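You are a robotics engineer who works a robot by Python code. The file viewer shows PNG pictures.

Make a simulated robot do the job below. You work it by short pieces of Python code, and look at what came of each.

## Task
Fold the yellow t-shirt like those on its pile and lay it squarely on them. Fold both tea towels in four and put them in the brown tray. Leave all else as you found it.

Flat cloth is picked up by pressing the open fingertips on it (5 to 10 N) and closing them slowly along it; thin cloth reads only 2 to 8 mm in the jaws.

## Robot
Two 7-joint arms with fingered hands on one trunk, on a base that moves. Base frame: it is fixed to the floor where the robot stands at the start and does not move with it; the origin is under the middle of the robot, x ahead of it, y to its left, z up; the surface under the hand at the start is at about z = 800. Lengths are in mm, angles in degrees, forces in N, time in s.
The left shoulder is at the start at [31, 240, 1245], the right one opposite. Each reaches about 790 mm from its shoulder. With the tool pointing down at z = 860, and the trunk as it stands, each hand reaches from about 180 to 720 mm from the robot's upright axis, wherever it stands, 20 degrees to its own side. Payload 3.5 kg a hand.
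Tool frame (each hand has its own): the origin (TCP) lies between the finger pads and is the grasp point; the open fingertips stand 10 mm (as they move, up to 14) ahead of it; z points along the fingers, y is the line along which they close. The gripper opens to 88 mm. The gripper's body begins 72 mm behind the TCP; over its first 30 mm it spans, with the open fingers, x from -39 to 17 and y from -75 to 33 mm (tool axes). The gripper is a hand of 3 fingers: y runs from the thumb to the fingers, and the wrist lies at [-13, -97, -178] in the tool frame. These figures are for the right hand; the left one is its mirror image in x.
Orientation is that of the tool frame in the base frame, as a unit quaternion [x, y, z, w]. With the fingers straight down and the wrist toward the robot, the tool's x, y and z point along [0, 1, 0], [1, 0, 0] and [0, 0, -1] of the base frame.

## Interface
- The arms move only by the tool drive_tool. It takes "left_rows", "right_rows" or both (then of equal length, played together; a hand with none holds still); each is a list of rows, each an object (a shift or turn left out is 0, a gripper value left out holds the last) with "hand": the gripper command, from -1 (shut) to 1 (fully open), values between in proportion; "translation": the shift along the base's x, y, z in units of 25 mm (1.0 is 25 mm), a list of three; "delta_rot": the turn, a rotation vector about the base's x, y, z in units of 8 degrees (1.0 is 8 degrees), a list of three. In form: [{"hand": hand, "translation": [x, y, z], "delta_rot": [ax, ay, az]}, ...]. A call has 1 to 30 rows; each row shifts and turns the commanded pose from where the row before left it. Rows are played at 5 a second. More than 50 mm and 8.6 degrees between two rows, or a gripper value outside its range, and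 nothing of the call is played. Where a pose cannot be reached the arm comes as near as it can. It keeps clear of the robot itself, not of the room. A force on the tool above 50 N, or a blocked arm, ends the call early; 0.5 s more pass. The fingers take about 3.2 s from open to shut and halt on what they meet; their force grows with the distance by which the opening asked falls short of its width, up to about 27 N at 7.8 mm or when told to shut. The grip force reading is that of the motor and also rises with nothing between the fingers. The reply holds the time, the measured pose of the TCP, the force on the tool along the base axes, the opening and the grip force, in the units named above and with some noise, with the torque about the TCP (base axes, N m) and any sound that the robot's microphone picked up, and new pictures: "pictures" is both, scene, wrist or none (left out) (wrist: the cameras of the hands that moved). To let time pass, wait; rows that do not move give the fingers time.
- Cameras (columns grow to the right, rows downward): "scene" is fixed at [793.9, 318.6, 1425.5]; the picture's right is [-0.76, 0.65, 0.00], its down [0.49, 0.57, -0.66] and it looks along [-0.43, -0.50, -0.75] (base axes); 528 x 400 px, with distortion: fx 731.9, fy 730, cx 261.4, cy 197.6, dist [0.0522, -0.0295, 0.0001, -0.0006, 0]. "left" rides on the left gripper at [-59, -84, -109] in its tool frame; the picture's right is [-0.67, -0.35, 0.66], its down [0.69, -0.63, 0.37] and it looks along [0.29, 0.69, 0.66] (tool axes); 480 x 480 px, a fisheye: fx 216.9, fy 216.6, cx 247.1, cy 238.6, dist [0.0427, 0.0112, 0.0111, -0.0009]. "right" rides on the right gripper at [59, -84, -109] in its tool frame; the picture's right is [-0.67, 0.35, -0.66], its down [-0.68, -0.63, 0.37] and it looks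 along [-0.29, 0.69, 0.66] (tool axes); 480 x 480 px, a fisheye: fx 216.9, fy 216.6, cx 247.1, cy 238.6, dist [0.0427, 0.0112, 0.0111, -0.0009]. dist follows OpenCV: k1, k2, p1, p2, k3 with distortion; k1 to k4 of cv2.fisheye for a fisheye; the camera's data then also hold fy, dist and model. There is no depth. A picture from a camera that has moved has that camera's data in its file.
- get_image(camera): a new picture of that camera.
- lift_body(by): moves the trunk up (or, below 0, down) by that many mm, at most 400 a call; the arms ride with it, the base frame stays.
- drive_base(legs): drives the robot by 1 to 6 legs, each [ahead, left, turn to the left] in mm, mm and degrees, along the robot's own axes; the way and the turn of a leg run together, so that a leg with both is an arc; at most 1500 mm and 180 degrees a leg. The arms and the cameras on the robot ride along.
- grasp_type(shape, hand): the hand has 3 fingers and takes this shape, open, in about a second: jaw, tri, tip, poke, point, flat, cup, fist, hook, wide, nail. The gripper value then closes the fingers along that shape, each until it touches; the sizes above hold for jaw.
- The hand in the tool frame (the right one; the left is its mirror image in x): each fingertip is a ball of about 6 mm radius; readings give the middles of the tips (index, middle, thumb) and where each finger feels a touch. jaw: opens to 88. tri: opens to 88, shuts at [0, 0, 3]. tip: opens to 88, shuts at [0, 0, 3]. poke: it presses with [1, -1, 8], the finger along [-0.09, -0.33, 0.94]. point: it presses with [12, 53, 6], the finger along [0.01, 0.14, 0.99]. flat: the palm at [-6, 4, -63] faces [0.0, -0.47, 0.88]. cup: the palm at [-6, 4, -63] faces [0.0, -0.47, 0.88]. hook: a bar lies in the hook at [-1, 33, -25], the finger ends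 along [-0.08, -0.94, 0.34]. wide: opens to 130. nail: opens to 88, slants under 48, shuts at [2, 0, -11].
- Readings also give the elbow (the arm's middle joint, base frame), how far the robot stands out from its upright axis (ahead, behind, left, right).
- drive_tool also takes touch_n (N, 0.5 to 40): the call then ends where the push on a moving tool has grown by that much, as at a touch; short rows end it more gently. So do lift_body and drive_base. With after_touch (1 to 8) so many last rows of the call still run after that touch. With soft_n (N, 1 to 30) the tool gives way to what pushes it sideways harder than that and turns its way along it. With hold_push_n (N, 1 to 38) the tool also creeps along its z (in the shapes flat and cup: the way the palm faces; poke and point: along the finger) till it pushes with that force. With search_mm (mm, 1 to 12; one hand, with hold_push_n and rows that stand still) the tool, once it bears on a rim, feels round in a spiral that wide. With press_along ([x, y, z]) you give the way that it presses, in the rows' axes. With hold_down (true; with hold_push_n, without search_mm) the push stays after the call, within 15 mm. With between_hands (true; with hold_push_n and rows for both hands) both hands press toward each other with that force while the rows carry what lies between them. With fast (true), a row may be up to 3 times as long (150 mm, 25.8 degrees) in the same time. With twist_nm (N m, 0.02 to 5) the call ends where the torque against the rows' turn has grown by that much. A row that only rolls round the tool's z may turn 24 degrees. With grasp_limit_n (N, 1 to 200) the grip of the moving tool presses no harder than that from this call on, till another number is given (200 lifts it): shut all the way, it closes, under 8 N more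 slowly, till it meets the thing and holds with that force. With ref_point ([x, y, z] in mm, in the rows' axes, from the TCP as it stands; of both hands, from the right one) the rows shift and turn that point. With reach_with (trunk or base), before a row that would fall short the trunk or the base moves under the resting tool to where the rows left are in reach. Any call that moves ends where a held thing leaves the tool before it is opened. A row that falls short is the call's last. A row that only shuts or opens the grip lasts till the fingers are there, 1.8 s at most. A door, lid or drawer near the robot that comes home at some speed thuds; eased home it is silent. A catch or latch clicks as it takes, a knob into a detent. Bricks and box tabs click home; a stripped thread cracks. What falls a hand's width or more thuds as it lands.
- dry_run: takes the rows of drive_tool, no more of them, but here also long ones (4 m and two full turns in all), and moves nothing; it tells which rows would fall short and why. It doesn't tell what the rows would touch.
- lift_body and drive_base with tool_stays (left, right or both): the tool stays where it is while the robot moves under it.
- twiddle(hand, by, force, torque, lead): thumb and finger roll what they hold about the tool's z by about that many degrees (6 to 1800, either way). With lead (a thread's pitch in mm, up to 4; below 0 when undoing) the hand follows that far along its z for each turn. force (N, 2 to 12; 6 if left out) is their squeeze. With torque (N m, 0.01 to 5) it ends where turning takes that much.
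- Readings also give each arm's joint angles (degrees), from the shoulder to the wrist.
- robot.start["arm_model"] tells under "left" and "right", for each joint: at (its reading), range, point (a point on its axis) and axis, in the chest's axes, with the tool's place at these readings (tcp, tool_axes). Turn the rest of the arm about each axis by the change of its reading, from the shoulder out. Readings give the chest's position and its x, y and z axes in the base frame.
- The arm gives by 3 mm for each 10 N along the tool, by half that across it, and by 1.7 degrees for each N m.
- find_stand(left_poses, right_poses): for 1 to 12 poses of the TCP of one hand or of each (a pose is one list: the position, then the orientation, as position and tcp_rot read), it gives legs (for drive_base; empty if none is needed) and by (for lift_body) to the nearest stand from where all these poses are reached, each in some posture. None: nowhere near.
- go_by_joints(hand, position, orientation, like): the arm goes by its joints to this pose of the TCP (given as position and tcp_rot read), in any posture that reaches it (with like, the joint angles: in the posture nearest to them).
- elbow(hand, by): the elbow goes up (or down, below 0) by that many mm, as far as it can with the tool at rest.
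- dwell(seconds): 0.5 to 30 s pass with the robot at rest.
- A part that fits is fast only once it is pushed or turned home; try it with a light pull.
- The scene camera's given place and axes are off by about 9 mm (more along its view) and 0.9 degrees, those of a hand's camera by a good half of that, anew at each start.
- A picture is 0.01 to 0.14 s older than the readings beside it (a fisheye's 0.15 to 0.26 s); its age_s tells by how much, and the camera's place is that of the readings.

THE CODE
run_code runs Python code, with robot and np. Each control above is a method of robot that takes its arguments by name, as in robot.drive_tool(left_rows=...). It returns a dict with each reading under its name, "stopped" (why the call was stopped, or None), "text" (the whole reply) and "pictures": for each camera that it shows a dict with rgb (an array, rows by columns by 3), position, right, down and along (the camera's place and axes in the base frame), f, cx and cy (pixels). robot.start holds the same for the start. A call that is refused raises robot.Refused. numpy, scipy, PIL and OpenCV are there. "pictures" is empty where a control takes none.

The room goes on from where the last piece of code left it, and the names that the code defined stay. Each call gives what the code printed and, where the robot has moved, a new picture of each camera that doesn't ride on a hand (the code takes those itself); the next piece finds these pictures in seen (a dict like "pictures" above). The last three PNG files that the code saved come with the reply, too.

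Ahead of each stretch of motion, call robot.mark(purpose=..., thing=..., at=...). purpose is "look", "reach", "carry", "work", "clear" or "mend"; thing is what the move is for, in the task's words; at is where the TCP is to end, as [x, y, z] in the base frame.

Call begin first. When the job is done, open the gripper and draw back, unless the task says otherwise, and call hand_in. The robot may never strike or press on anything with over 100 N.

Request:
begin()

```text
The code runs in /workdir/runs/start0.
clock: 0.0
left_position: [391.7, 102.4, 1005.7]
left_tcp_rot: [0.708, 0.706, 0.0, 0.0]
left_contact_force: [0.0, 0.0, 0.0]
left_moment: [0.0, 0.0, 0.0]
left_gripper_width: 87.8
left_grip_force: 0.0
left_shape: jaw
left_fingertips: [[-5.5, 49.1, 2.3], [9.3, 49.6, 2.4], [0.6, -50.3, 1.3]]
left_joint angles: [18.3, -5.4, -19.4, 131.0, 42.2, -145.2, 73.1]
left_elbow: [129.0, 195.9, 963.0]
right_position: [458.8, -216.0, 939.0]
right_tcp_rot: [0.707, 0.707, 0.0, -0.001]
right_contact_force: [0.0, 0.0, 0.0]
right_moment: [0.0, 0.0, 0.0]
right_gripper_width: 87.6
right_grip_force: 0.1
right_shape: jaw
right_fingertips: [[5.2, 49.0, 2.7], [-8.9, 49.9, 2.9], [-0.3, -50.2, 0.8]]
right_joint angles: [15.8, 5.6, -0.9, 117.6, 39.7, -113.7, 44.7]
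right_elbow: [124.0, -263.0, 959.0]
trunk travel left (down, up): [-321.0, 134.0]
robot x, y, heading: [-3.2, 1.3, 0.2]
stands out: [520.0, 230.0, 300.0, 310.0]
chest position: [-13.2, -0.5, 1245.6]
chest axes: [[0.9987, 0.0, -0.0506], [0.0, 1.0, 0.0004], [0.0506, -0.0004, 0.9987]]
at 0 s; pictures: scene
```

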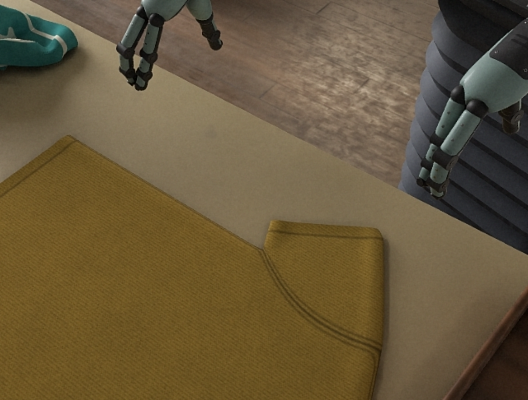

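```python
from PIL import Image
import cv2, json
print(robot.start.keys())
print(robot.start['arm_model'])
P={}
for c in ['scene','left','right']:
    r=robot.get_image(camera=c)
    print(r.keys() if c=='scene' else '')
    p=r['pictures'][c]
    P[c]=p
    print({k:v for k,v in p.items() if k!='rgb'})
    Image.fromarray(p['rgb']).resize((p['rgb'].shape[1]*2,p['rgb'].shape[0]*2),Image.LANCZOS).save(c+'.png')
```

```text
dict_keys(['stopped', 'text', 'clock', 'left_position', 'left_tcp_rot', 'left_contact_force', 'left_moment', 'left_gripper_width', 'left_grip_force', 'left_shape', 'left_fingertips', 'left_joint angles', 'left_elbow', 'right_position', 'right_tcp_rot', 'right_contact_force', 'right_moment', 'right_gripper_width', 'right_grip_force', 'right_shape', 'right_fingertips', 'right_joint angles', 'right_elbow', 'trunk travel left (down, up)', 'robot x, y, heading', 'stands out', 'chest position', 'chest axes', 'pictures', 'arm_model'])
{'left': {'at': [18.32, -5.38, -19.42, 131.03, 42.22, -145.2, 73.11], 'range': [[-66.0, 170.0], [-23.0, 147.0], [-147.0, 147.0], [2.0, 144.0], [-164.0, 164.0], [-164.0, 164.0], [-172.0, 172.0]], 'point': [[37.9, 173.5, 1.0], [44.2, 240.6, 2.0], [70.6, 230.9, -83.9], [156.7, 196.1, -275.3], [220.8, 163.6, -211.6], [308.9, 116.2, -45.0], [344.2, 116.1, -87.1]], 'axis': [[0.0005, -0.9555, -0.2951], [0.9488, -0.0928, 0.3018], [-0.2918, 0.1079, 0.9504], [-0.4294, -0.9026, -0.0293], [-0.4533, 0.2435, -0.8575], [-0.9566, -0.2505, -0.1488], [-0.6424, 0.0016, 0.7663]], 'slides': [False, False, False, False, False, False, False], 'tcp': [414.8, 103.2, -217.5], 'tool_axes': [[0.0012, 1.0, -0.001], [0.9987, -0.0012, 0.0519], [0.0519, -0.0011, -0.9987]]}, 'right': {'at': [15.8, 5.59, -0.92, 117.59, 39.69, -113.68, 44.74], 'range': [[-66.0, 170.0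], [-23.0, 147.0], [-147.0, 147.0], [2.0, 144.0], [-164.0, 164.0], [-164.0, 164.0], [-172.0, 172.0]], 'point': [[37.9, -172.5, 1.2], [43.3, -239.7, 1.9], [67.6, -247.5, -84.7], [151.9, -263.0, -279.5], [238.1, -252.5, -238.8], [379.5, -228.0, -107.7], [414.8, -228.0, -149.9]], 'axis': [[-0.0005, -0.9552, 0.2959], [-0.9618, -0.0806, -0.2617], [0.2683, -0.0869, -0.9594], [0.0699, -0.9915, 0.1093], [0.7273, 0.1257, 0.6747], [0.7879, -0.6157, 0.0066], [0.6415, 0.0003, -0.7671]], 'slides': [False, False, False, False, False, False, False], 'tcp': [485.3, -215.3, -280.3], 'tool_axes': [[0.0008, 1.0, 0.0011], [0.9987, -0.0009, 0.0506], [0.0506, 0.001, -0.9987]]}}
dict_keys(['stopped', 'text', 'taken', 'pictures'])
{'position': array([ 793.9,  318.6, 1425.5]), 'right': array([-0.76  ,  0.6499,  0.    ]), 'down': array([ 0.4864,  0.5689, -0.6631]), 'along': array([-0.431 , -0.504 , -0.7485]), 'f': 731.9, 'cx': 261.4, 'cy': 197.6, 'fy': 730.0, 'dist': array([ 0.0522, -0.0295,  0.0001, -0.0006,  0.    ]), 'model': 'radial', 'age_s': 0.074}

{'position': array([ 307.5,   42.5, 1115.5]), 'right': array([-0.3492, -0.6701, -0.6551]), 'down': array([-0.6294,  0.6856, -0.3659]), 'along': array([ 0.6943,  0.2846, -0.6611]), 'f': 216.9, 'cx': 247.1, 'cy': 238.6, 'fy': 216.6, 'dist': array([ 0.0427,  0.0112,  0.0111, -0.0009]), 'model': 'fisheye', 'age_s': 0.243}

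{'position': array([ 375. , -157.8, 1049.2]), 'right': array([ 0.3496, -0.671 ,  0.6539]), 'down': array([-0.6301, -0.6849, -0.3659]), 'along': array([ 0.6933, -0.2841, -0.6623]), 'f': 216.9, 'cx': 247.1, 'cy': 238.6, 'fy': 216.6, 'dist': array([ 0.0427,  0.0112,  0.0111, -0.0009]), 'model': 'fisheye', 'age_s': 0.205}
at 0 s; pictures: scene.png, left.png, right.png
```

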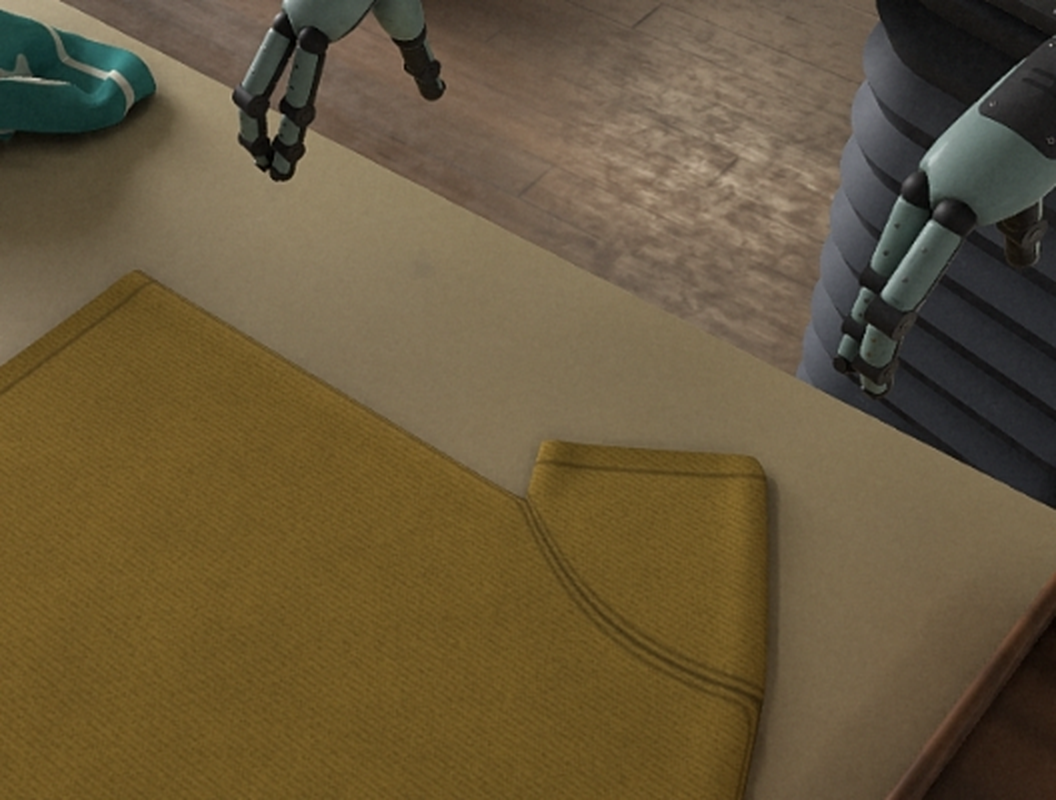

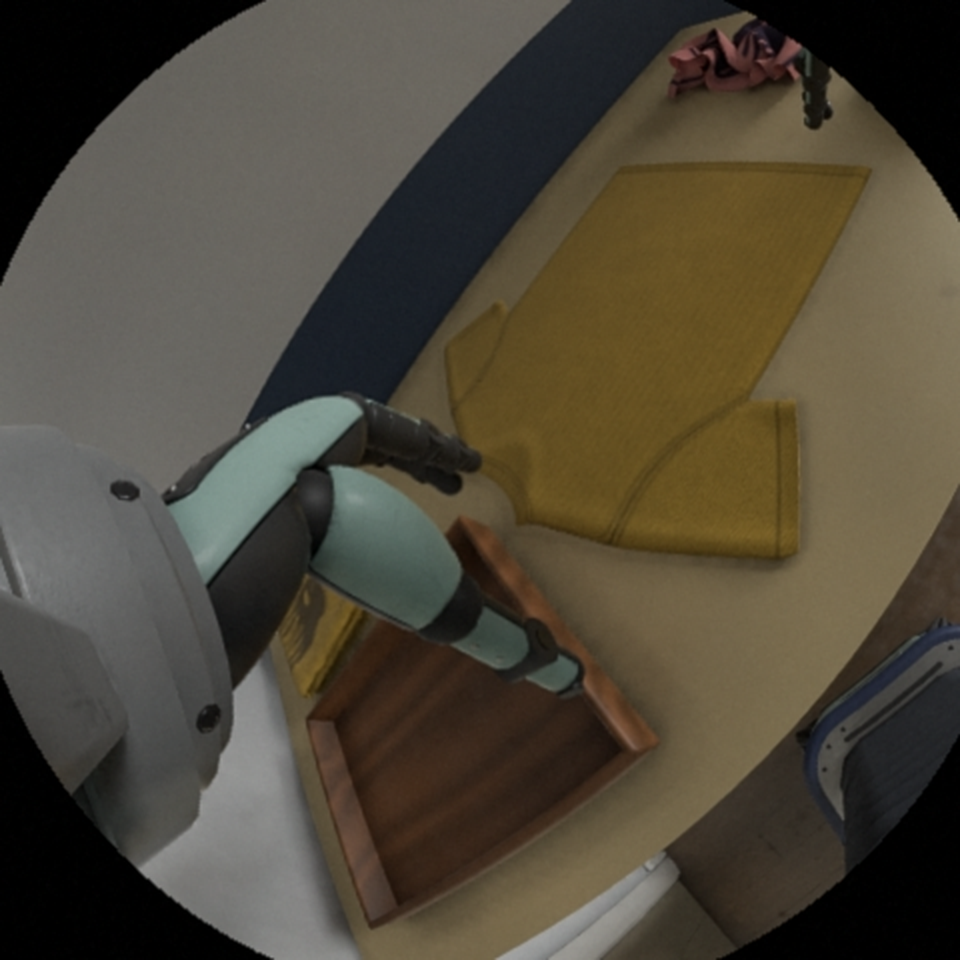

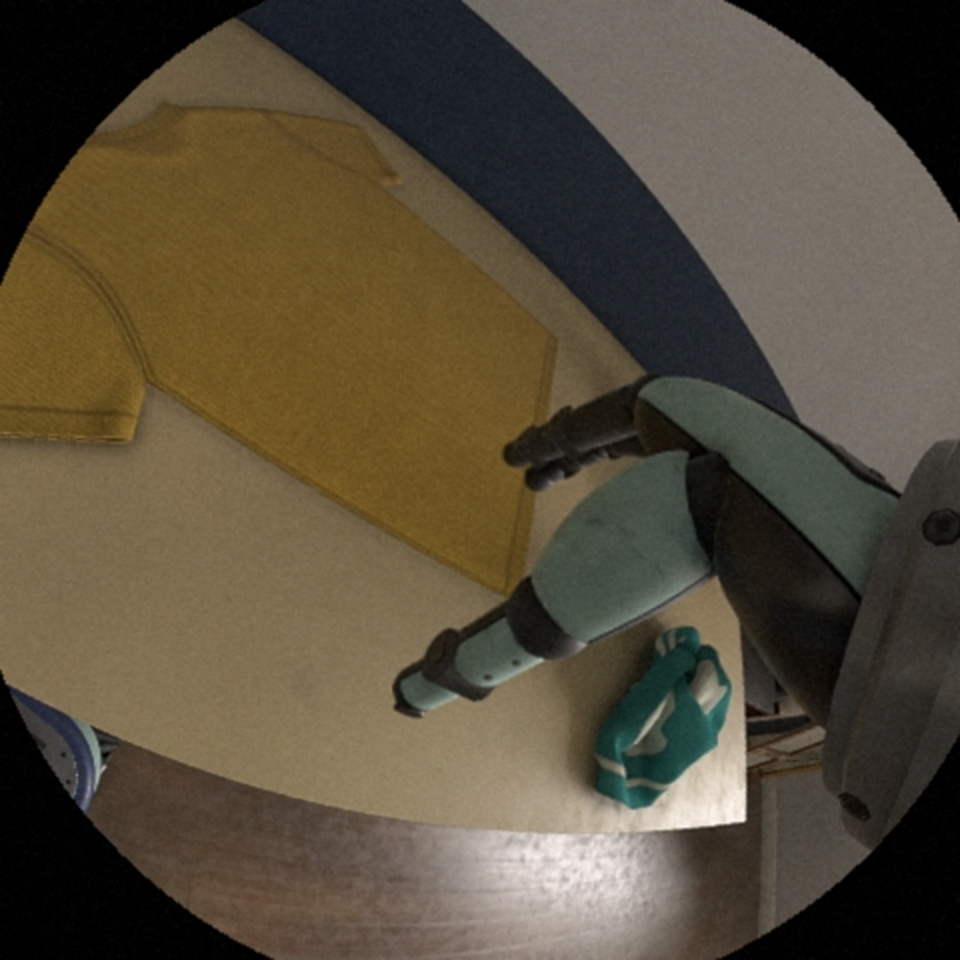

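```python
from PIL import ImageDraw
def proj(p,X):
    X=np.asarray(X,float); sh=X.shape[:-1]; X=X.reshape(-1,3)
    d=X-p['position']
    x=d@p['right']; y=d@p['down']; z=d@p['along']
    k=p['dist']
    if p['model']=='fisheye':
        r=np.hypot(x,y)+1e-9; th=np.arctan2(r,z)
        td=th*(1+k[0]*th**2+k[1]*th**4+k[2]*th**6+k[3]*th**8)
        u=p['f']*td*x/r+p['cx']; v=p['fy']*td*y/r+p['cy']
        ok=th<1.15
    else:
        a=x/z;b=y/z;r2=a*a+b*b
        s=1+k[0]*r2+k[1]*r2*r2+k[4]*r2**3
        u=p['f']*(a*s+2*k[2]*a*b+k[3]*(r2+2*a*a))+p['cx']; v=p['fy']*(b*s+k[2]*(r2+2*b*b)+2*k[3]*a*b)+p['cy']
        ok=(z>0)&(r2<0.5)
    u=np.where(ok,u,-1000);v=np.where(ok,v,-1000)
    return np.stack([u,v],-1).reshape(sh+(2,))
def ray(p,uv):
    K=np.array([[p['f'],0,p['cx']],[0,p['fy'],p['cy']],[0,0,1]])
    pts=np.array(uv,float).reshape(-1,1,2)
    if p['model']=='fisheye':
        n=cv2.fisheye.undistortPoints(pts,K,np.array(p['dist'],float))
    else:
        n=cv2.undistortPoints(pts,K,np.array(p['dist'],float))
    n=n.reshape(-1,2)
    d=n[:,:1]*p['right']+n[:,1:]*p['down']+p['along']
    return d/np.linalg.norm(d,axis=1,keepdims=True)
def unproj(p,uv,z=800):
    d=ray(p,uv); t=(z-p['position'][2])/d[:,2]
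    return p['position']+d*t[:,None]
def ortho(p,xr=(150,1150),yr=(-800,900),s=0.7,z=800,grid=100,name=None,gain=1.0):
    # picture: up=+x, left=+y
    H=int((xr[1]-xr[0])*s);W=int((yr[1]-yr[0])*s)
    xs=xr[1]-(np.arange(H)+.5)/s; ys=yr[1]-(np.arange(W)+.5)/s
    X=np.stack([np.repeat(xs[:,None],W,1),np.repeat(ys[None],H,0),np.full((H,W),z)],-1)
    uv=proj(p,X).astype(np.float32)
    im=cv2.remap(p['rgb'],uv[...,0],uv[...,1],cv2.INTER_CUBIC)
    im=np.clip(im.astype(float)*gain,0,255).astype(np.uint8)
    I=Image.fromarray(im)
    if grid:
        D=ImageDraw.Draw(I,'RGBA')
        for x in range(int(np.ceil(xr[0]/grid))*grid,int(xr[1])+1,grid):
            r=(xr[1]-x)*s; D.line([(0,r),(W,r)],fill=(255,255,255,60)); D.text((2,r-11),str(x),fill=(255,255,255,255))
        for y in range(int(np.ceil(yr[0]/grid))*grid,int(yr[1])+1,grid):
            c=(yr[1]-y)*s; D.line([(c,0),(c,H)],fill=(255,255,255,60)); D.text((c+2,2),str(y),fill=(255,255,255,255))
    if name: I.save(name)
    return I
P0=dict(P)
for c in P: ortho(P[c],name='o_'+c+'.png',gain=1.4)
```

```text
at 0 s; pictures: o_scene.png, o_left.png, o_right.png
```

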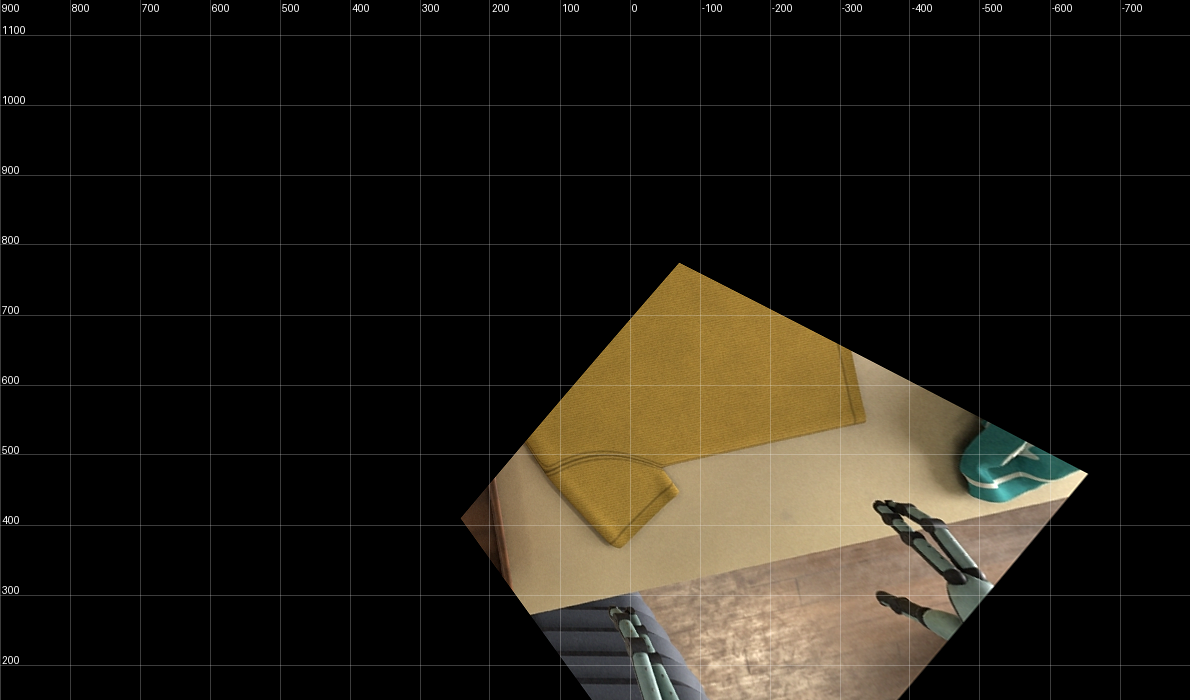

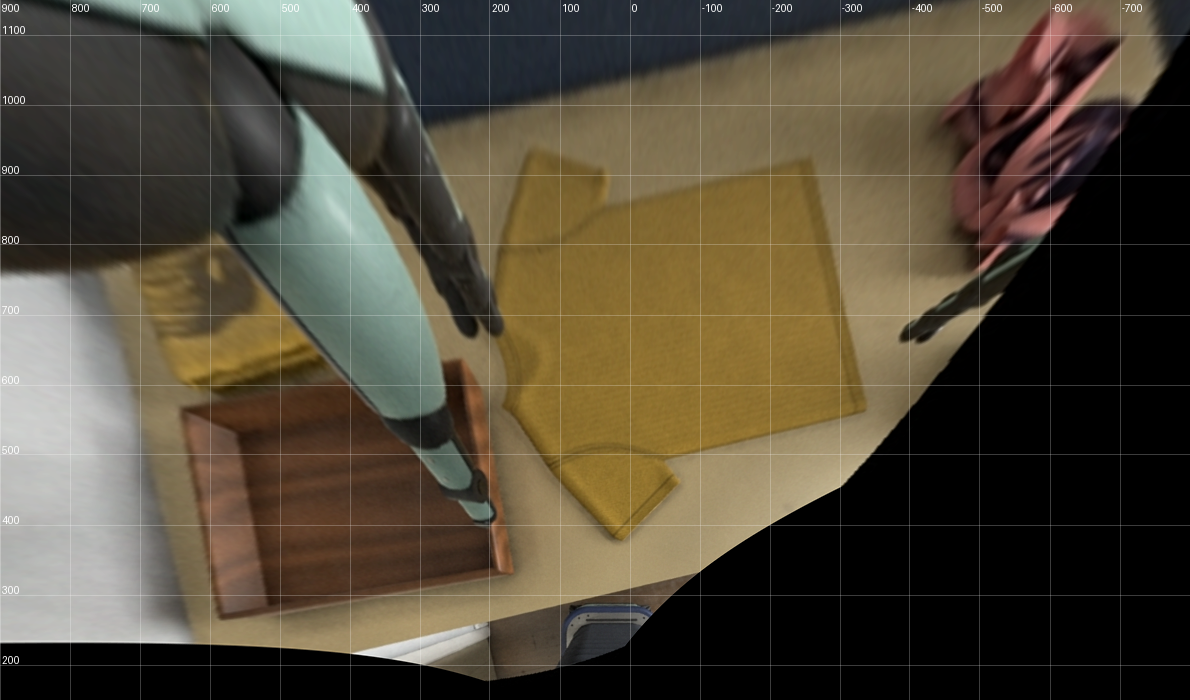

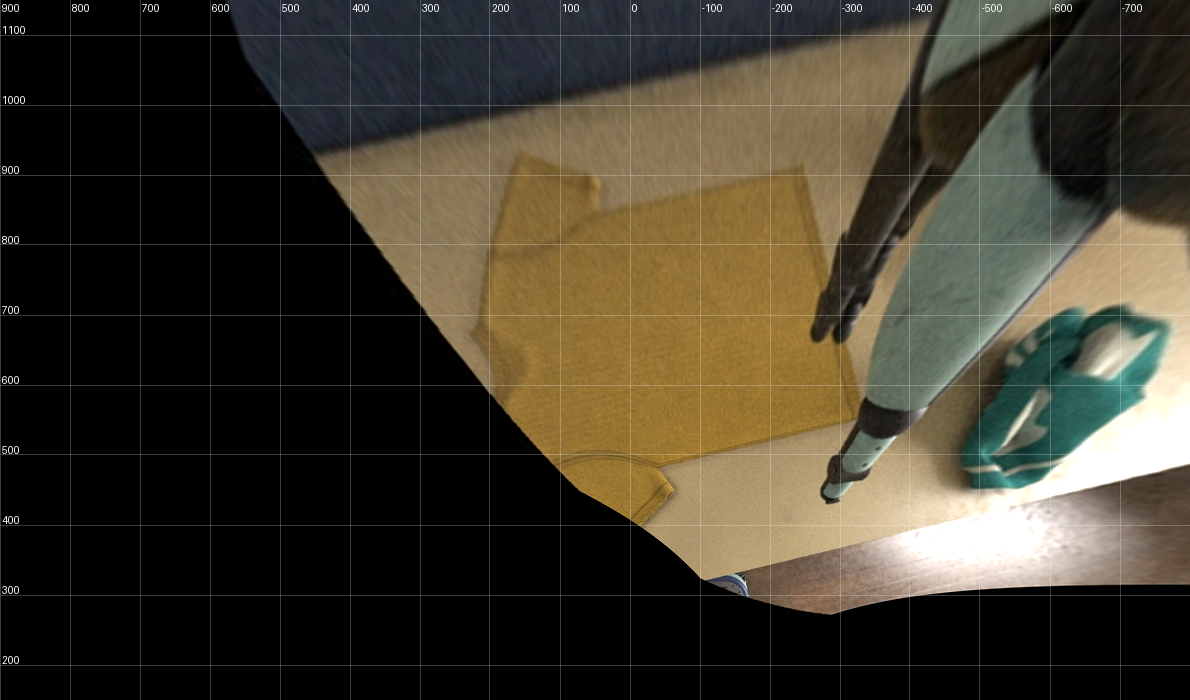

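```python
from scipy.spatial.transform import Rotation as Rot, Slerp
TH=np.radians(12.3)
V=np.array([np.cos(TH),np.sin(TH),0]); W=np.array([-np.sin(TH),np.cos(TH),0]); O=np.array([303.,0,0]); Z=np.array([0,0,1.])
def T(v,w,z=800): return O+v*V+w*W+z*Z
def toT(X):
    X=np.asarray(X,float)-O
    return np.stack([X@V,X@W,X[...,2]],-1)
R0=Rot.from_matrix(np.array([[0,1,0],[1,0,0],[0,0,-1.]]).T)
def ori(yaw=0,pitch=0,roll=0):
    # yaw about z relative to table depth; pitch>0: fingers lean toward tool y (forward)
    return Rot.from_euler('z',yaw+np.degrees(TH),degrees=True)*Rot.from_euler('y',-pitch,degrees=True)*Rot.from_euler('x',roll,degrees=True)*R0
def pose(p,R): return list(map(float,p))+list(map(float,R.as_quat()))
for v in [500,560,640]:
    r=robot.find_stand(left_poses=[pose(T(v,60,805),ori())],right_poses=[pose(T(v,-350,805),ori())])
    print(v,r['text'])
r=robot.find_stand(left_poses=[pose(T(640,60,805),ori()),pose(T(100,60,805),ori())],right_poses=[pose(T(550,-350,805),ori()),pose(T(170,-350,805),ori())])
print(r)
im=Image.fromarray(P0['left']['rgb'][260:380,110:230]).resize((960,960),Image.BICUBIC); im.save('a.png')
im=Image.fromarray(P0['left']['rgb'][0:100,310:440]).resize((1040,800),Image.BICUBIC); im.save('b.png')
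im=Image.fromarray(P0['right']['rgb'][290:480,280:440]).resize((800,950),Image.BICUBIC); im.save('c.png')
```

```text
500 legs: [[225.0, -75.0, 0.0]]
by: -200.0
560 legs: [[225.0, -75.0, 0.0], [0.0, 0.0, 15.0]]
by: -200.0
640 legs: [[300.0, -300.0, 0.0], [0.0, 0.0, 15.0]]
by: -200.0
{'stopped': None, 'text': 'legs: None\nby: None', 'legs': None, 'by': None, 'pictures': {}}
at 0 s; pictures: scene, a.png, b.png, c.png
```

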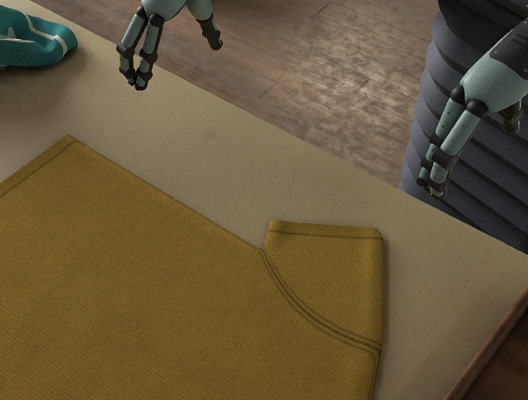

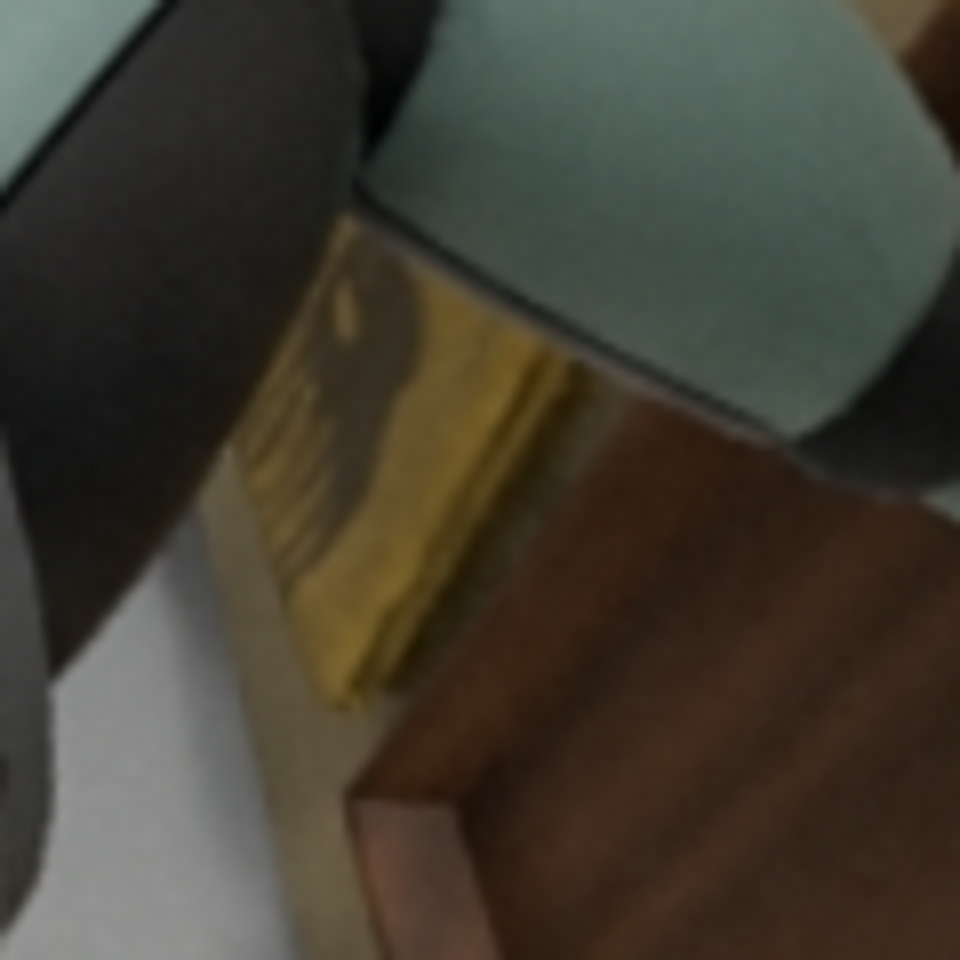

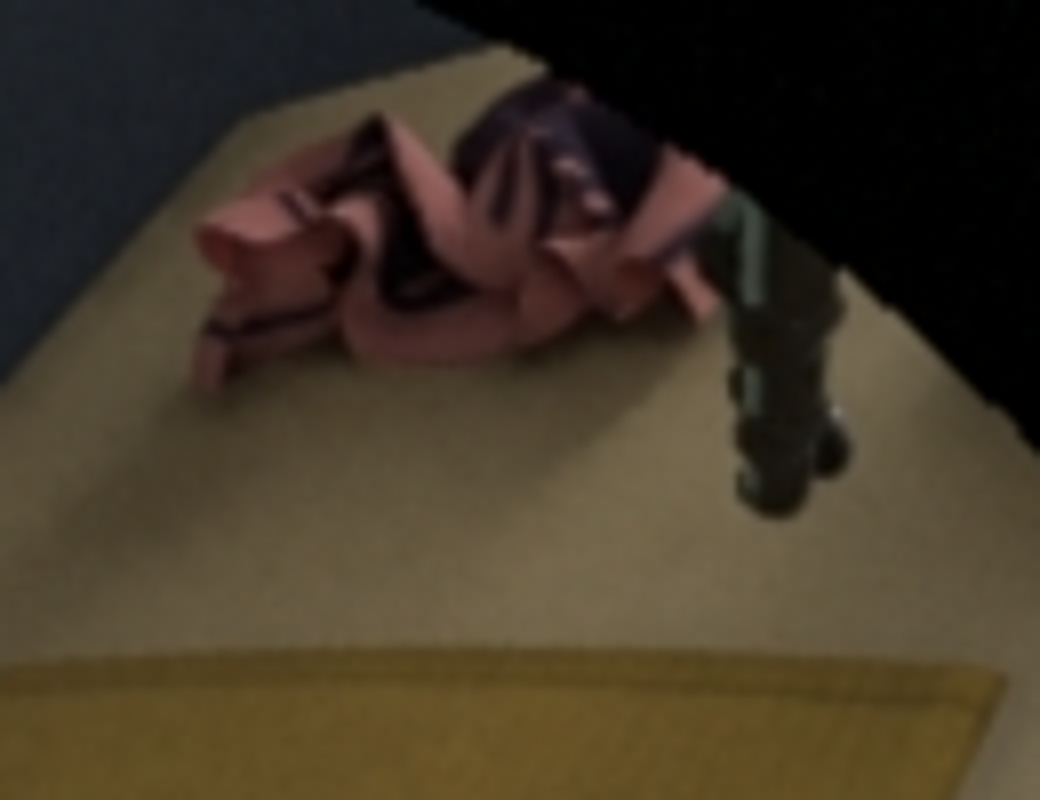

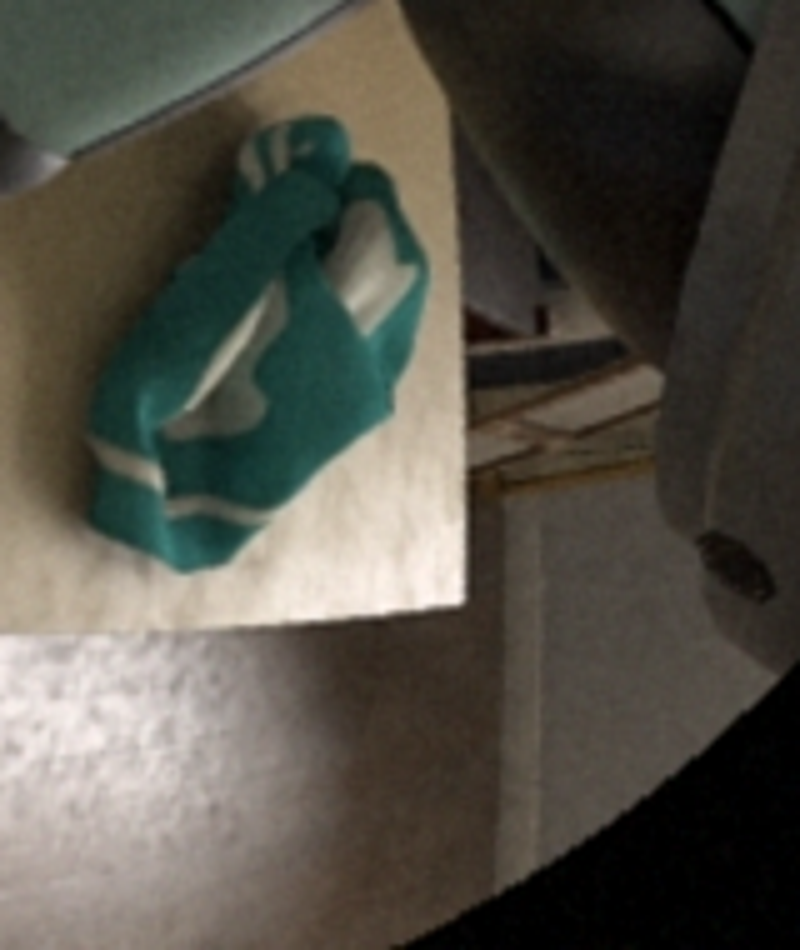

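```python
S=dict(robot.start)
def upd(r):
    for k,v in r.items():
        if k not in('pictures',): S[k]=v
    return r
def cur(h): return np.array(S[h+'_position'],float),Rot.from_quat(S[h+'_tcp_rot'])
def st(hs=('left','right')):
    for h in hs:
        p,R=cur(h)
        print(h,'T',np.round(toT(p),1),'base',np.round(p,1),'F',S[h+'_contact_force'],'w',S[h+'_gripper_width'],'gf',S[h+'_grip_force'],'J',S[h+'_joint angles'],'elbT',np.round(toT(S[h+'_elbow'])))
    print('stopped:',S.get('stopped'),'| clock',S['clock'],'| base',S.get('robot x, y, heading'),'| chest',S.get('chest position'),S.get('trunk travel left (down, up)'))
def rows_from(p0,R0_,ps,Rs,hs=None):
    rows=[];p=np.array(p0,float);R=R0_
    for i,(q,Q) in enumerate(zip(ps,Rs)):
        row={'translation':[float(a) for a in (np.array(q)-p)/25],'delta_rot':[float(a) for a in (Q*R.inv()).as_rotvec(degrees=True)/8]}
        if hs is not None and hs[i] is not None: row['hand']=float(hs[i])
        rows.append(row);p=np.array(q,float);R=Q
    return rows
from scipy.interpolate import PchipInterpolator, CubicSpline
def ease(n):
    # trapezoid-like timing
    v=np.ones(n)
    if n>=4: v[0]=.6; v[-1]=.5
    if n>=8: v[0]=.45; v[1]=.85; v[-2]=.75; v[-1]=.35
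    return np.cumsum(v)/v.sum()
def plan(tg,step=40,rstep=7.5,n=None):
    # tg: {hand:[(p,R),...]} with the same number of waypoints; smooth path through them
    hs=list(tg); K=len(tg[hs[0]])
    Pp={};Rr={}
    for h in hs:
        p,R=cur(h); Pp[h]=[p];Rr[h]=[R]
        for q,Q in tg[h]:
            Pp[h].append(np.array(q,float) if q is not None else Pp[h][-1]); Rr[h].append(Q if Q is not None else Rr[h][-1])
    d=[max(max(np.linalg.norm(Pp[h][k+1]-Pp[h][k])/step,np.degrees((Rr[h][k+1]*Rr[h][k].inv()).magnitude())/rstep,1e-3) for h in hs) for k in range(K)]
    t=np.r_[0,np.cumsum(d)]
    N=n or max(1,int(np.ceil(t[-1])))
    while True:
        s=np.clip(ease(N)*t[-1],0,t[-1]); out={};ok=True
        for h in hs:
            tp=toT(np.array(Pp[h]))
            f=PchipInterpolator(t,tp)
            ps=[T(*a) for a in f(s)]
            Rs=Slerp(t,Rot.concatenate(Rr[h]))(s)
            rows=rows_from(Pp[h][0],Rr[h][0],ps,[Rs[i] for i in range(N)])
            if max(np.linalg.norm(r['translation']) for r in rows)*25>min(49.5,step*1.25) or max(np.linalg.norm(r['delta_rot']) for r in rows)*8>8.5: ok=False
            out[h]=rows
        if ok: return out
        N+=1
def g2h(wd): return float(np.clip(wd/44-1,-1,1))
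def run(rows,dry=False,**kw):
    n=len(next(iter(rows.values())))
    if dry:
        if n>30:
            # merge pairs
            m={}
            for h,rs in rows.items():
                o=[];k=int(np.ceil(n/30))
                for i in range(0,n,k):
                    tr=np.sum([r.get('translation',[0,0,0]) for r in rs[i:i+k]],0);Q=Rot.identity()
                    for r in rs[i:i+k]: Q=Rot.from_rotvec(np.array(r.get('delta_rot',[0,0,0]))*8,degrees=True)*Q
                    o.append({'translation':list(map(float,tr)),'delta_rot':list(map(float,Q.as_rotvec(degrees=True)/8))})
                m[h]=o
            rows=m
        r=robot.dry_run(**{h+'_rows':v for h,v in rows.items()}); print('DRY',n,r['text']); return r
    for i in range(0,n,30):
        r=upd(robot.drive_tool(**{h+'_rows':v[i:i+30] for h,v in rows.items()},**kw))
        if r['stopped']: print('STOPPED',r['stopped']); break
    return r
def go(tg,grip=None,step=40,rstep=7.5,dry=False,n=None,**kw):
    rows=plan(tg,step,rstep,n)
    if grip:
        for h,g in grip.items():
            if h not in rows: rows[h]=[{} for _ in range(len(next(iter(rows.values()))))]
            rows[h][0]['hand']=g2h(g)
    return run(rows,dry,**kw)
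def campose(h,p,R):
    base=P0[h]; p0=np.array(robot.start[h+'_position']);Rs=Rot.from_quat(robot.start[h+'_tcp_rot'])
    D=R*Rs.inv(); c=dict(base)
    c['position']=p+D.apply(base['position']-p0)
    for k in('right','down','along'): c[k]=D.apply(base[k])
    return c
def pic(c): return robot.get_image(camera=c)['pictures'][c]
def save(p,name,k=2,gain=1.0):
    a=np.clip(p['rgb']*gain,0,255).astype(np.uint8)
    Image.fromarray(a).resize((int(a.shape[1]*k),int(a.shape[0]*k)),Image.BICUBIC).save(name)
def orthoT(p,vr=(-50,800),wr=(-950,700),s=0.7,z=800,grid=100,name=None,gain=1.3,marks=None):
    H=int((vr[1]-vr[0])*s);Wd=int((wr[1]-wr[0])*s)
    vs=vr[1]-(np.arange(H)+.5)/s; ws=wr[1]-(np.arange(Wd)+.5)/s
    X=O+vs[:,None,None]*V+ws[None,:,None]*W+z*Z
    uv=proj(p,X).astype(np.float32)
    im=cv2.remap(p['rgb'],uv[...,0],uv[...,1],cv2.INTER_CUBIC)
    I=Image.fromarray(np.clip(im.astype(float)*gain,0,255).astype(np.uint8))
    D=ImageDraw.Draw(I,'RGBA')
    if grid:
        for x in range(int(np.ceil(vr[0]/grid))*grid,int(vr[1])+1,grid):
            r=(vr[1]-x)*s; D.line([(0,r),(Wd,r)],fill=(255,255,255,50)); D.text((2,r-11),str(x),fill=(255,255,255,255))
        for y in range(int(np.ceil(wr[0]/grid))*grid,int(wr[1])+1,grid):
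            c=(wr[1]-y)*s; D.line([(c,0),(c,H)],fill=(255,255,255,50)); D.text((c+2,2),str(y),fill=(255,255,255,255))
    for m in (marks or []):
        r=(vr[1]-m[0])*s;c=(wr[1]-m[1])*s; D.ellipse([c-3,r-3,c+3,r+3],outline=(255,0,0,255))
    if name: I.save(name)
    return I
orthoT(P0['left'],name='a.png')
pile=np.array([T(v,w,830) for v in(380,620) for w in(220,490)])
for tp,R in [(T(300,430,1080),ori(30,0)),(T(320,400,1080),ori(35,10)),(T(300,400,1060),ori(40,0))]:
    c=campose('left',tp,R); print(np.round(toT(c['position'])),np.round(proj(c,pile)*2))
    go({'left':[(tp,R)]},dry=True)
```

```text
[ 257.  336. 1190.] [[939. 464.]
 [628. 548.]
 [825. 258.]
 [605. 353.]]
DRY 11 every row is in reach
left fingertips at the last pose, as now bent (base frame): [[543.0, 514.0, 1079.0], [534.0, 525.0, 1078.0], [467.0, 451.0, 1080.0]]
[ 271.  292. 1174.] [[972. 556.]
 [636. 605.]
 [877. 316.]
 [644. 403.]]
DRY 10 every row is in reach
left fingertips at the last pose, as now bent (base frame): [[566.0, 492.0, 1088.0], [556.0, 502.0, 1087.0], [496.0, 424.0, 1071.0]]
[ 274.  300. 1170.] [[935. 503.]
 [603. 531.]
 [860. 257.]
 [615. 328.]]
DRY 10 every row is in reach
left fingertips at the last pose, as now bent (base frame): [[544.0, 491.0, 1060.0], [533.0, 500.0, 1059.0], [479.0, 415.0, 1061.0]]
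at 0 s; pictures: scene, a.png
```

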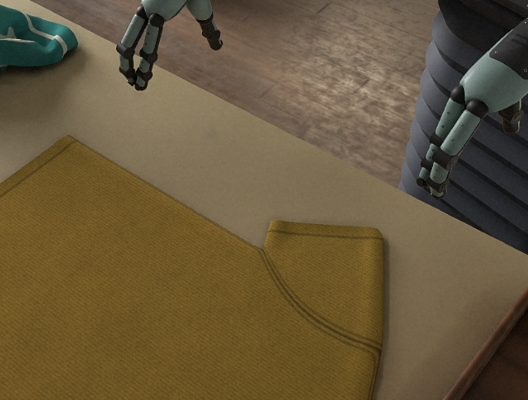

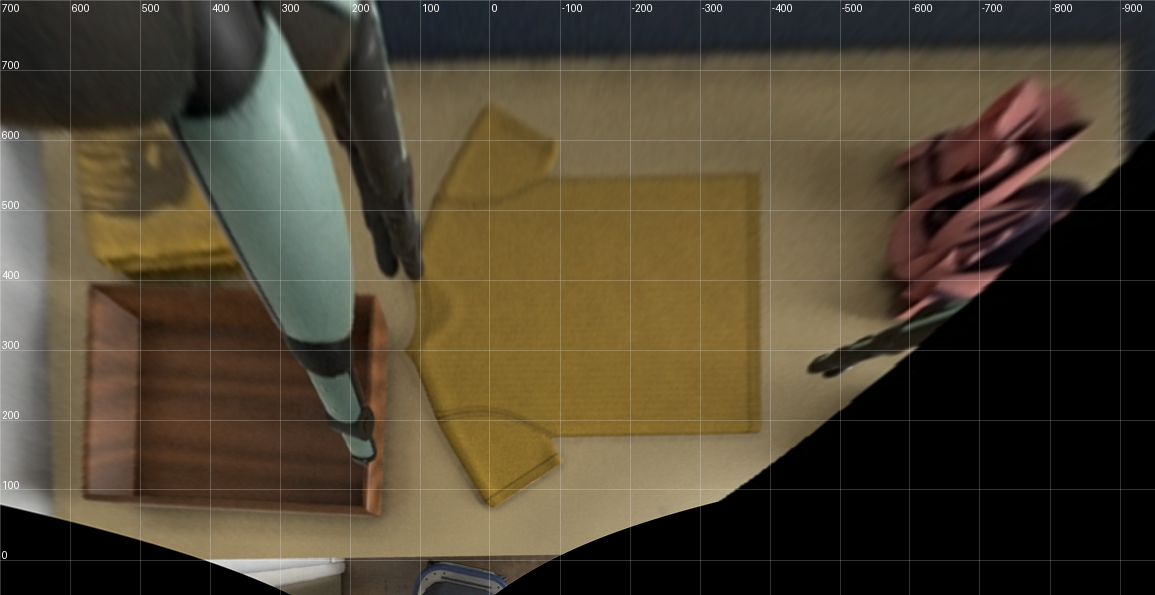

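```python
tp=T(330,420,1050)
robot.mark(purpose='look',thing='pile of folded t-shirts',at=list(tp))
go({'left':[(tp,ori(26,0))]})
st()
L1=pic('left'); save(L1,'a.png',2,1.3)
orthoT(L1,vr=(300,750),wr=(150,650),s=2,z=830,name='b.png',grid=50,gain=1.5)
```

```text
left T [ 328.9  420.  1051.2] base [ 534.9  480.4 1051.2] F [-2.0, -2.5, -1.8] w 87.8 gf 0.1 J [35.5, 37.2, 14.0, 90.5, 52.9, -121.0, 69.1] elbT [  -0.  417. 1068.]
right T [ 106.3 -243.1  939.1] base [ 458.7 -214.9  939.1] F [-1.5, 0.1, 1.1] w 87.8 gf 0.1 J [15.7, 5.5, -0.9, 117.7, 39.8, -113.8, 44.8] elbT [-231. -219.  958.]
stopped: None | clock 3.4 | base [-3.2, 1.3, 0.2] | chest [-12.5, 0.9, 1245.5] [-321.0, 134.0]
at 3 s; pictures: scene, a.png, b.png
```

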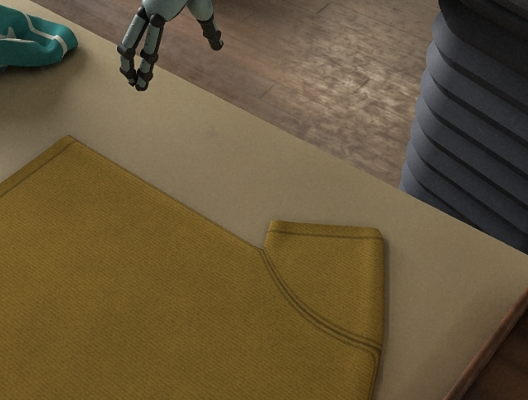

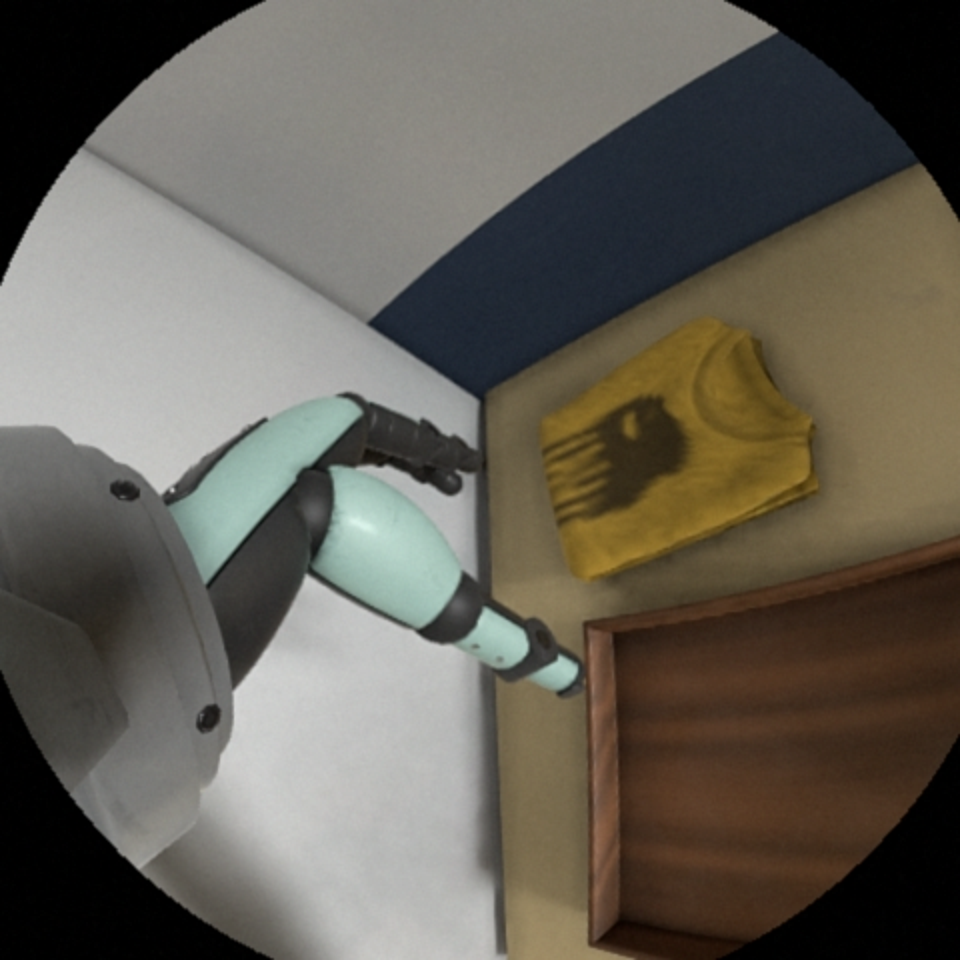

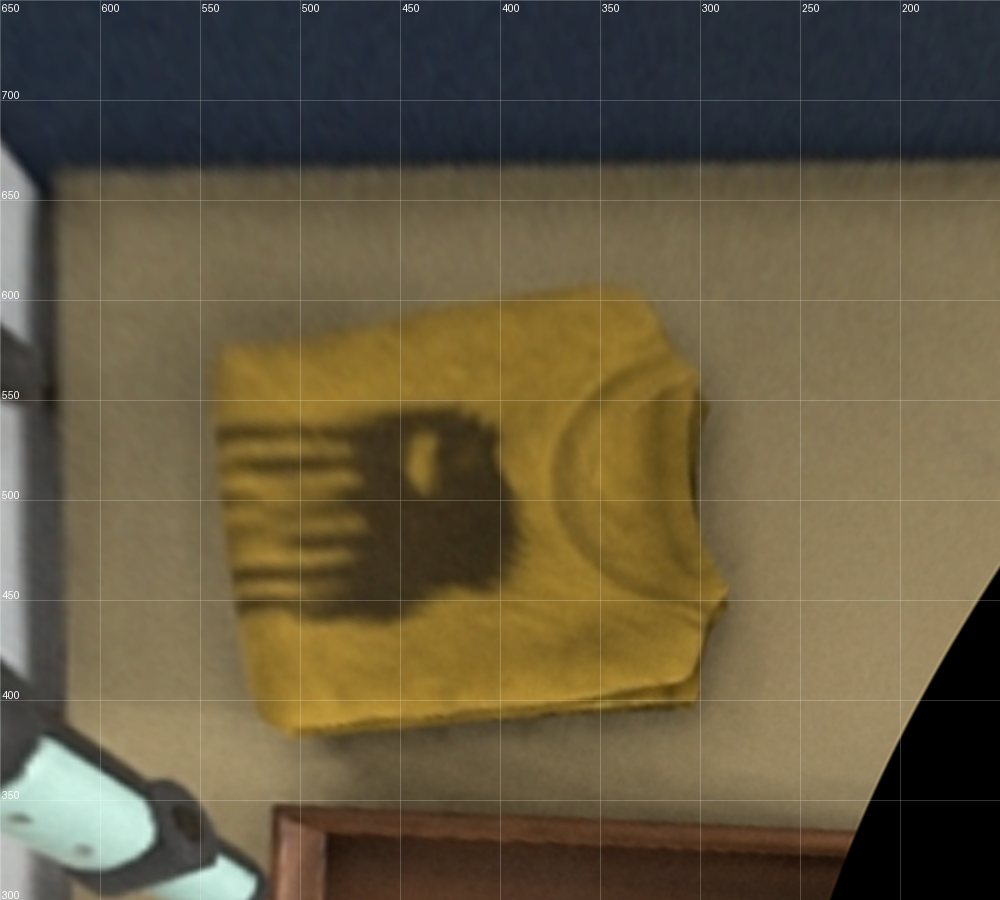

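```python
def tri(obs):
    A=np.zeros((3,3));b=np.zeros(3);L=[]
    for p,uv in obs:
        d=ray(p,[uv])[0];M=np.eye(3)-np.outer(d,d);A+=M;b+=M@p['position'];L.append((M,p['position']))
    X=np.linalg.solve(A,b)
    return toT(X),[round(float(np.linalg.norm(M@(X-c))),1) for M,c in L]
def avg(c,n=6):
    ps=[pic(c) for _ in range(n)]; p=dict(ps[0]); p['rgb']=np.mean([q['rgb'] for q in ps],0).astype(np.uint8); return p
def crop(p,x0,y0,x1,y1,k,name,gain=1.4,tick=10):
    a=np.clip(p['rgb'][y0:y1,x0:x1]*gain,0,255).astype(np.uint8)
    I=Image.fromarray(a).resize(((x1-x0)*k,(y1-y0)*k),Image.BICUBIC);D=ImageDraw.Draw(I,'RGBA')
    if tick:
        for x in range(-(-x0//tick)*tick,x1,tick):
            c=(x-x0+.5)*k;D.line([(c,0),(c,8)],fill='white');D.text((c+2,8),str(x),fill='white')
        for y in range(-(-y0//tick)*tick,y1,tick):
            c=(y-y0+.5)*k;D.line([(0,c),(8,c)],fill='white');D.text((10,c-5),str(y),fill='white')
    I.save(name)
L1=avg('left'); crop(L1,255,145,425,305,6,'a.png',1.7)
# light spot of print
print(tri([(P0['left'],(110+343/8-.5,260+310/8-.5)),(L1,(629/2-.25,426/2-.25))]))
print('tray far-left outer corner',tri([(P0['left'],(110+350/8-.5,260+797/8-.5)),(L1,(586/2,624/2))]))
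print('tray near-left outer corner',tri([(P0['left'],(372/2,925/2)),(L1,(590/2,943/2))]))
print('pile corner',tri([(P0['left'],(110+335/8-.5,260+700/8-.5)),(L1,(585/2,578/2))]))
R1=avg('right'); S1=avg('scene')
orthoT(R1,vr=(0,720),wr=(-450,200),s=1.4,name='b.png',grid=50,gain=1.4)
orthoT(S1,vr=(0,720),wr=(-450,200),s=1.4,name='c.png',grid=50,gain=1.4)
print('hem near corner',tri([(S1,(68.5,135)),(P0['left'],(870/2,170/2)),(R1,(510/2,594/2))]))
print('armpit',tri([(S1,(263,249)),(P0['left'],(749/2,400/2)),(R1,(148/2,381/2))]))
```

```text
(array([518.48698998, 437.10074469, 833.06717466]), [2.7, 2.7])
tray far-left outer corner (array([343.88612163, 503.96722267, 838.29533886]), [1.9, 1.9])
tray near-left outer corner (array([ 79.24763236, 516.57073289, 835.32895919]), [2.5, 2.5])
pile corner (array([384.55668058, 502.96644028, 834.72360358]), [1.6, 1.6])
hem near corner (array([ 174.23344724, -366.3069012 ,  810.40641167]), [2.5, 2.0, 3.6])
armpit (array([166.13024251, -80.55979576, 807.00415795]), [2.1, 4.0, 3.5])
at 3 s; pictures: a.png, b.png, c.png
```

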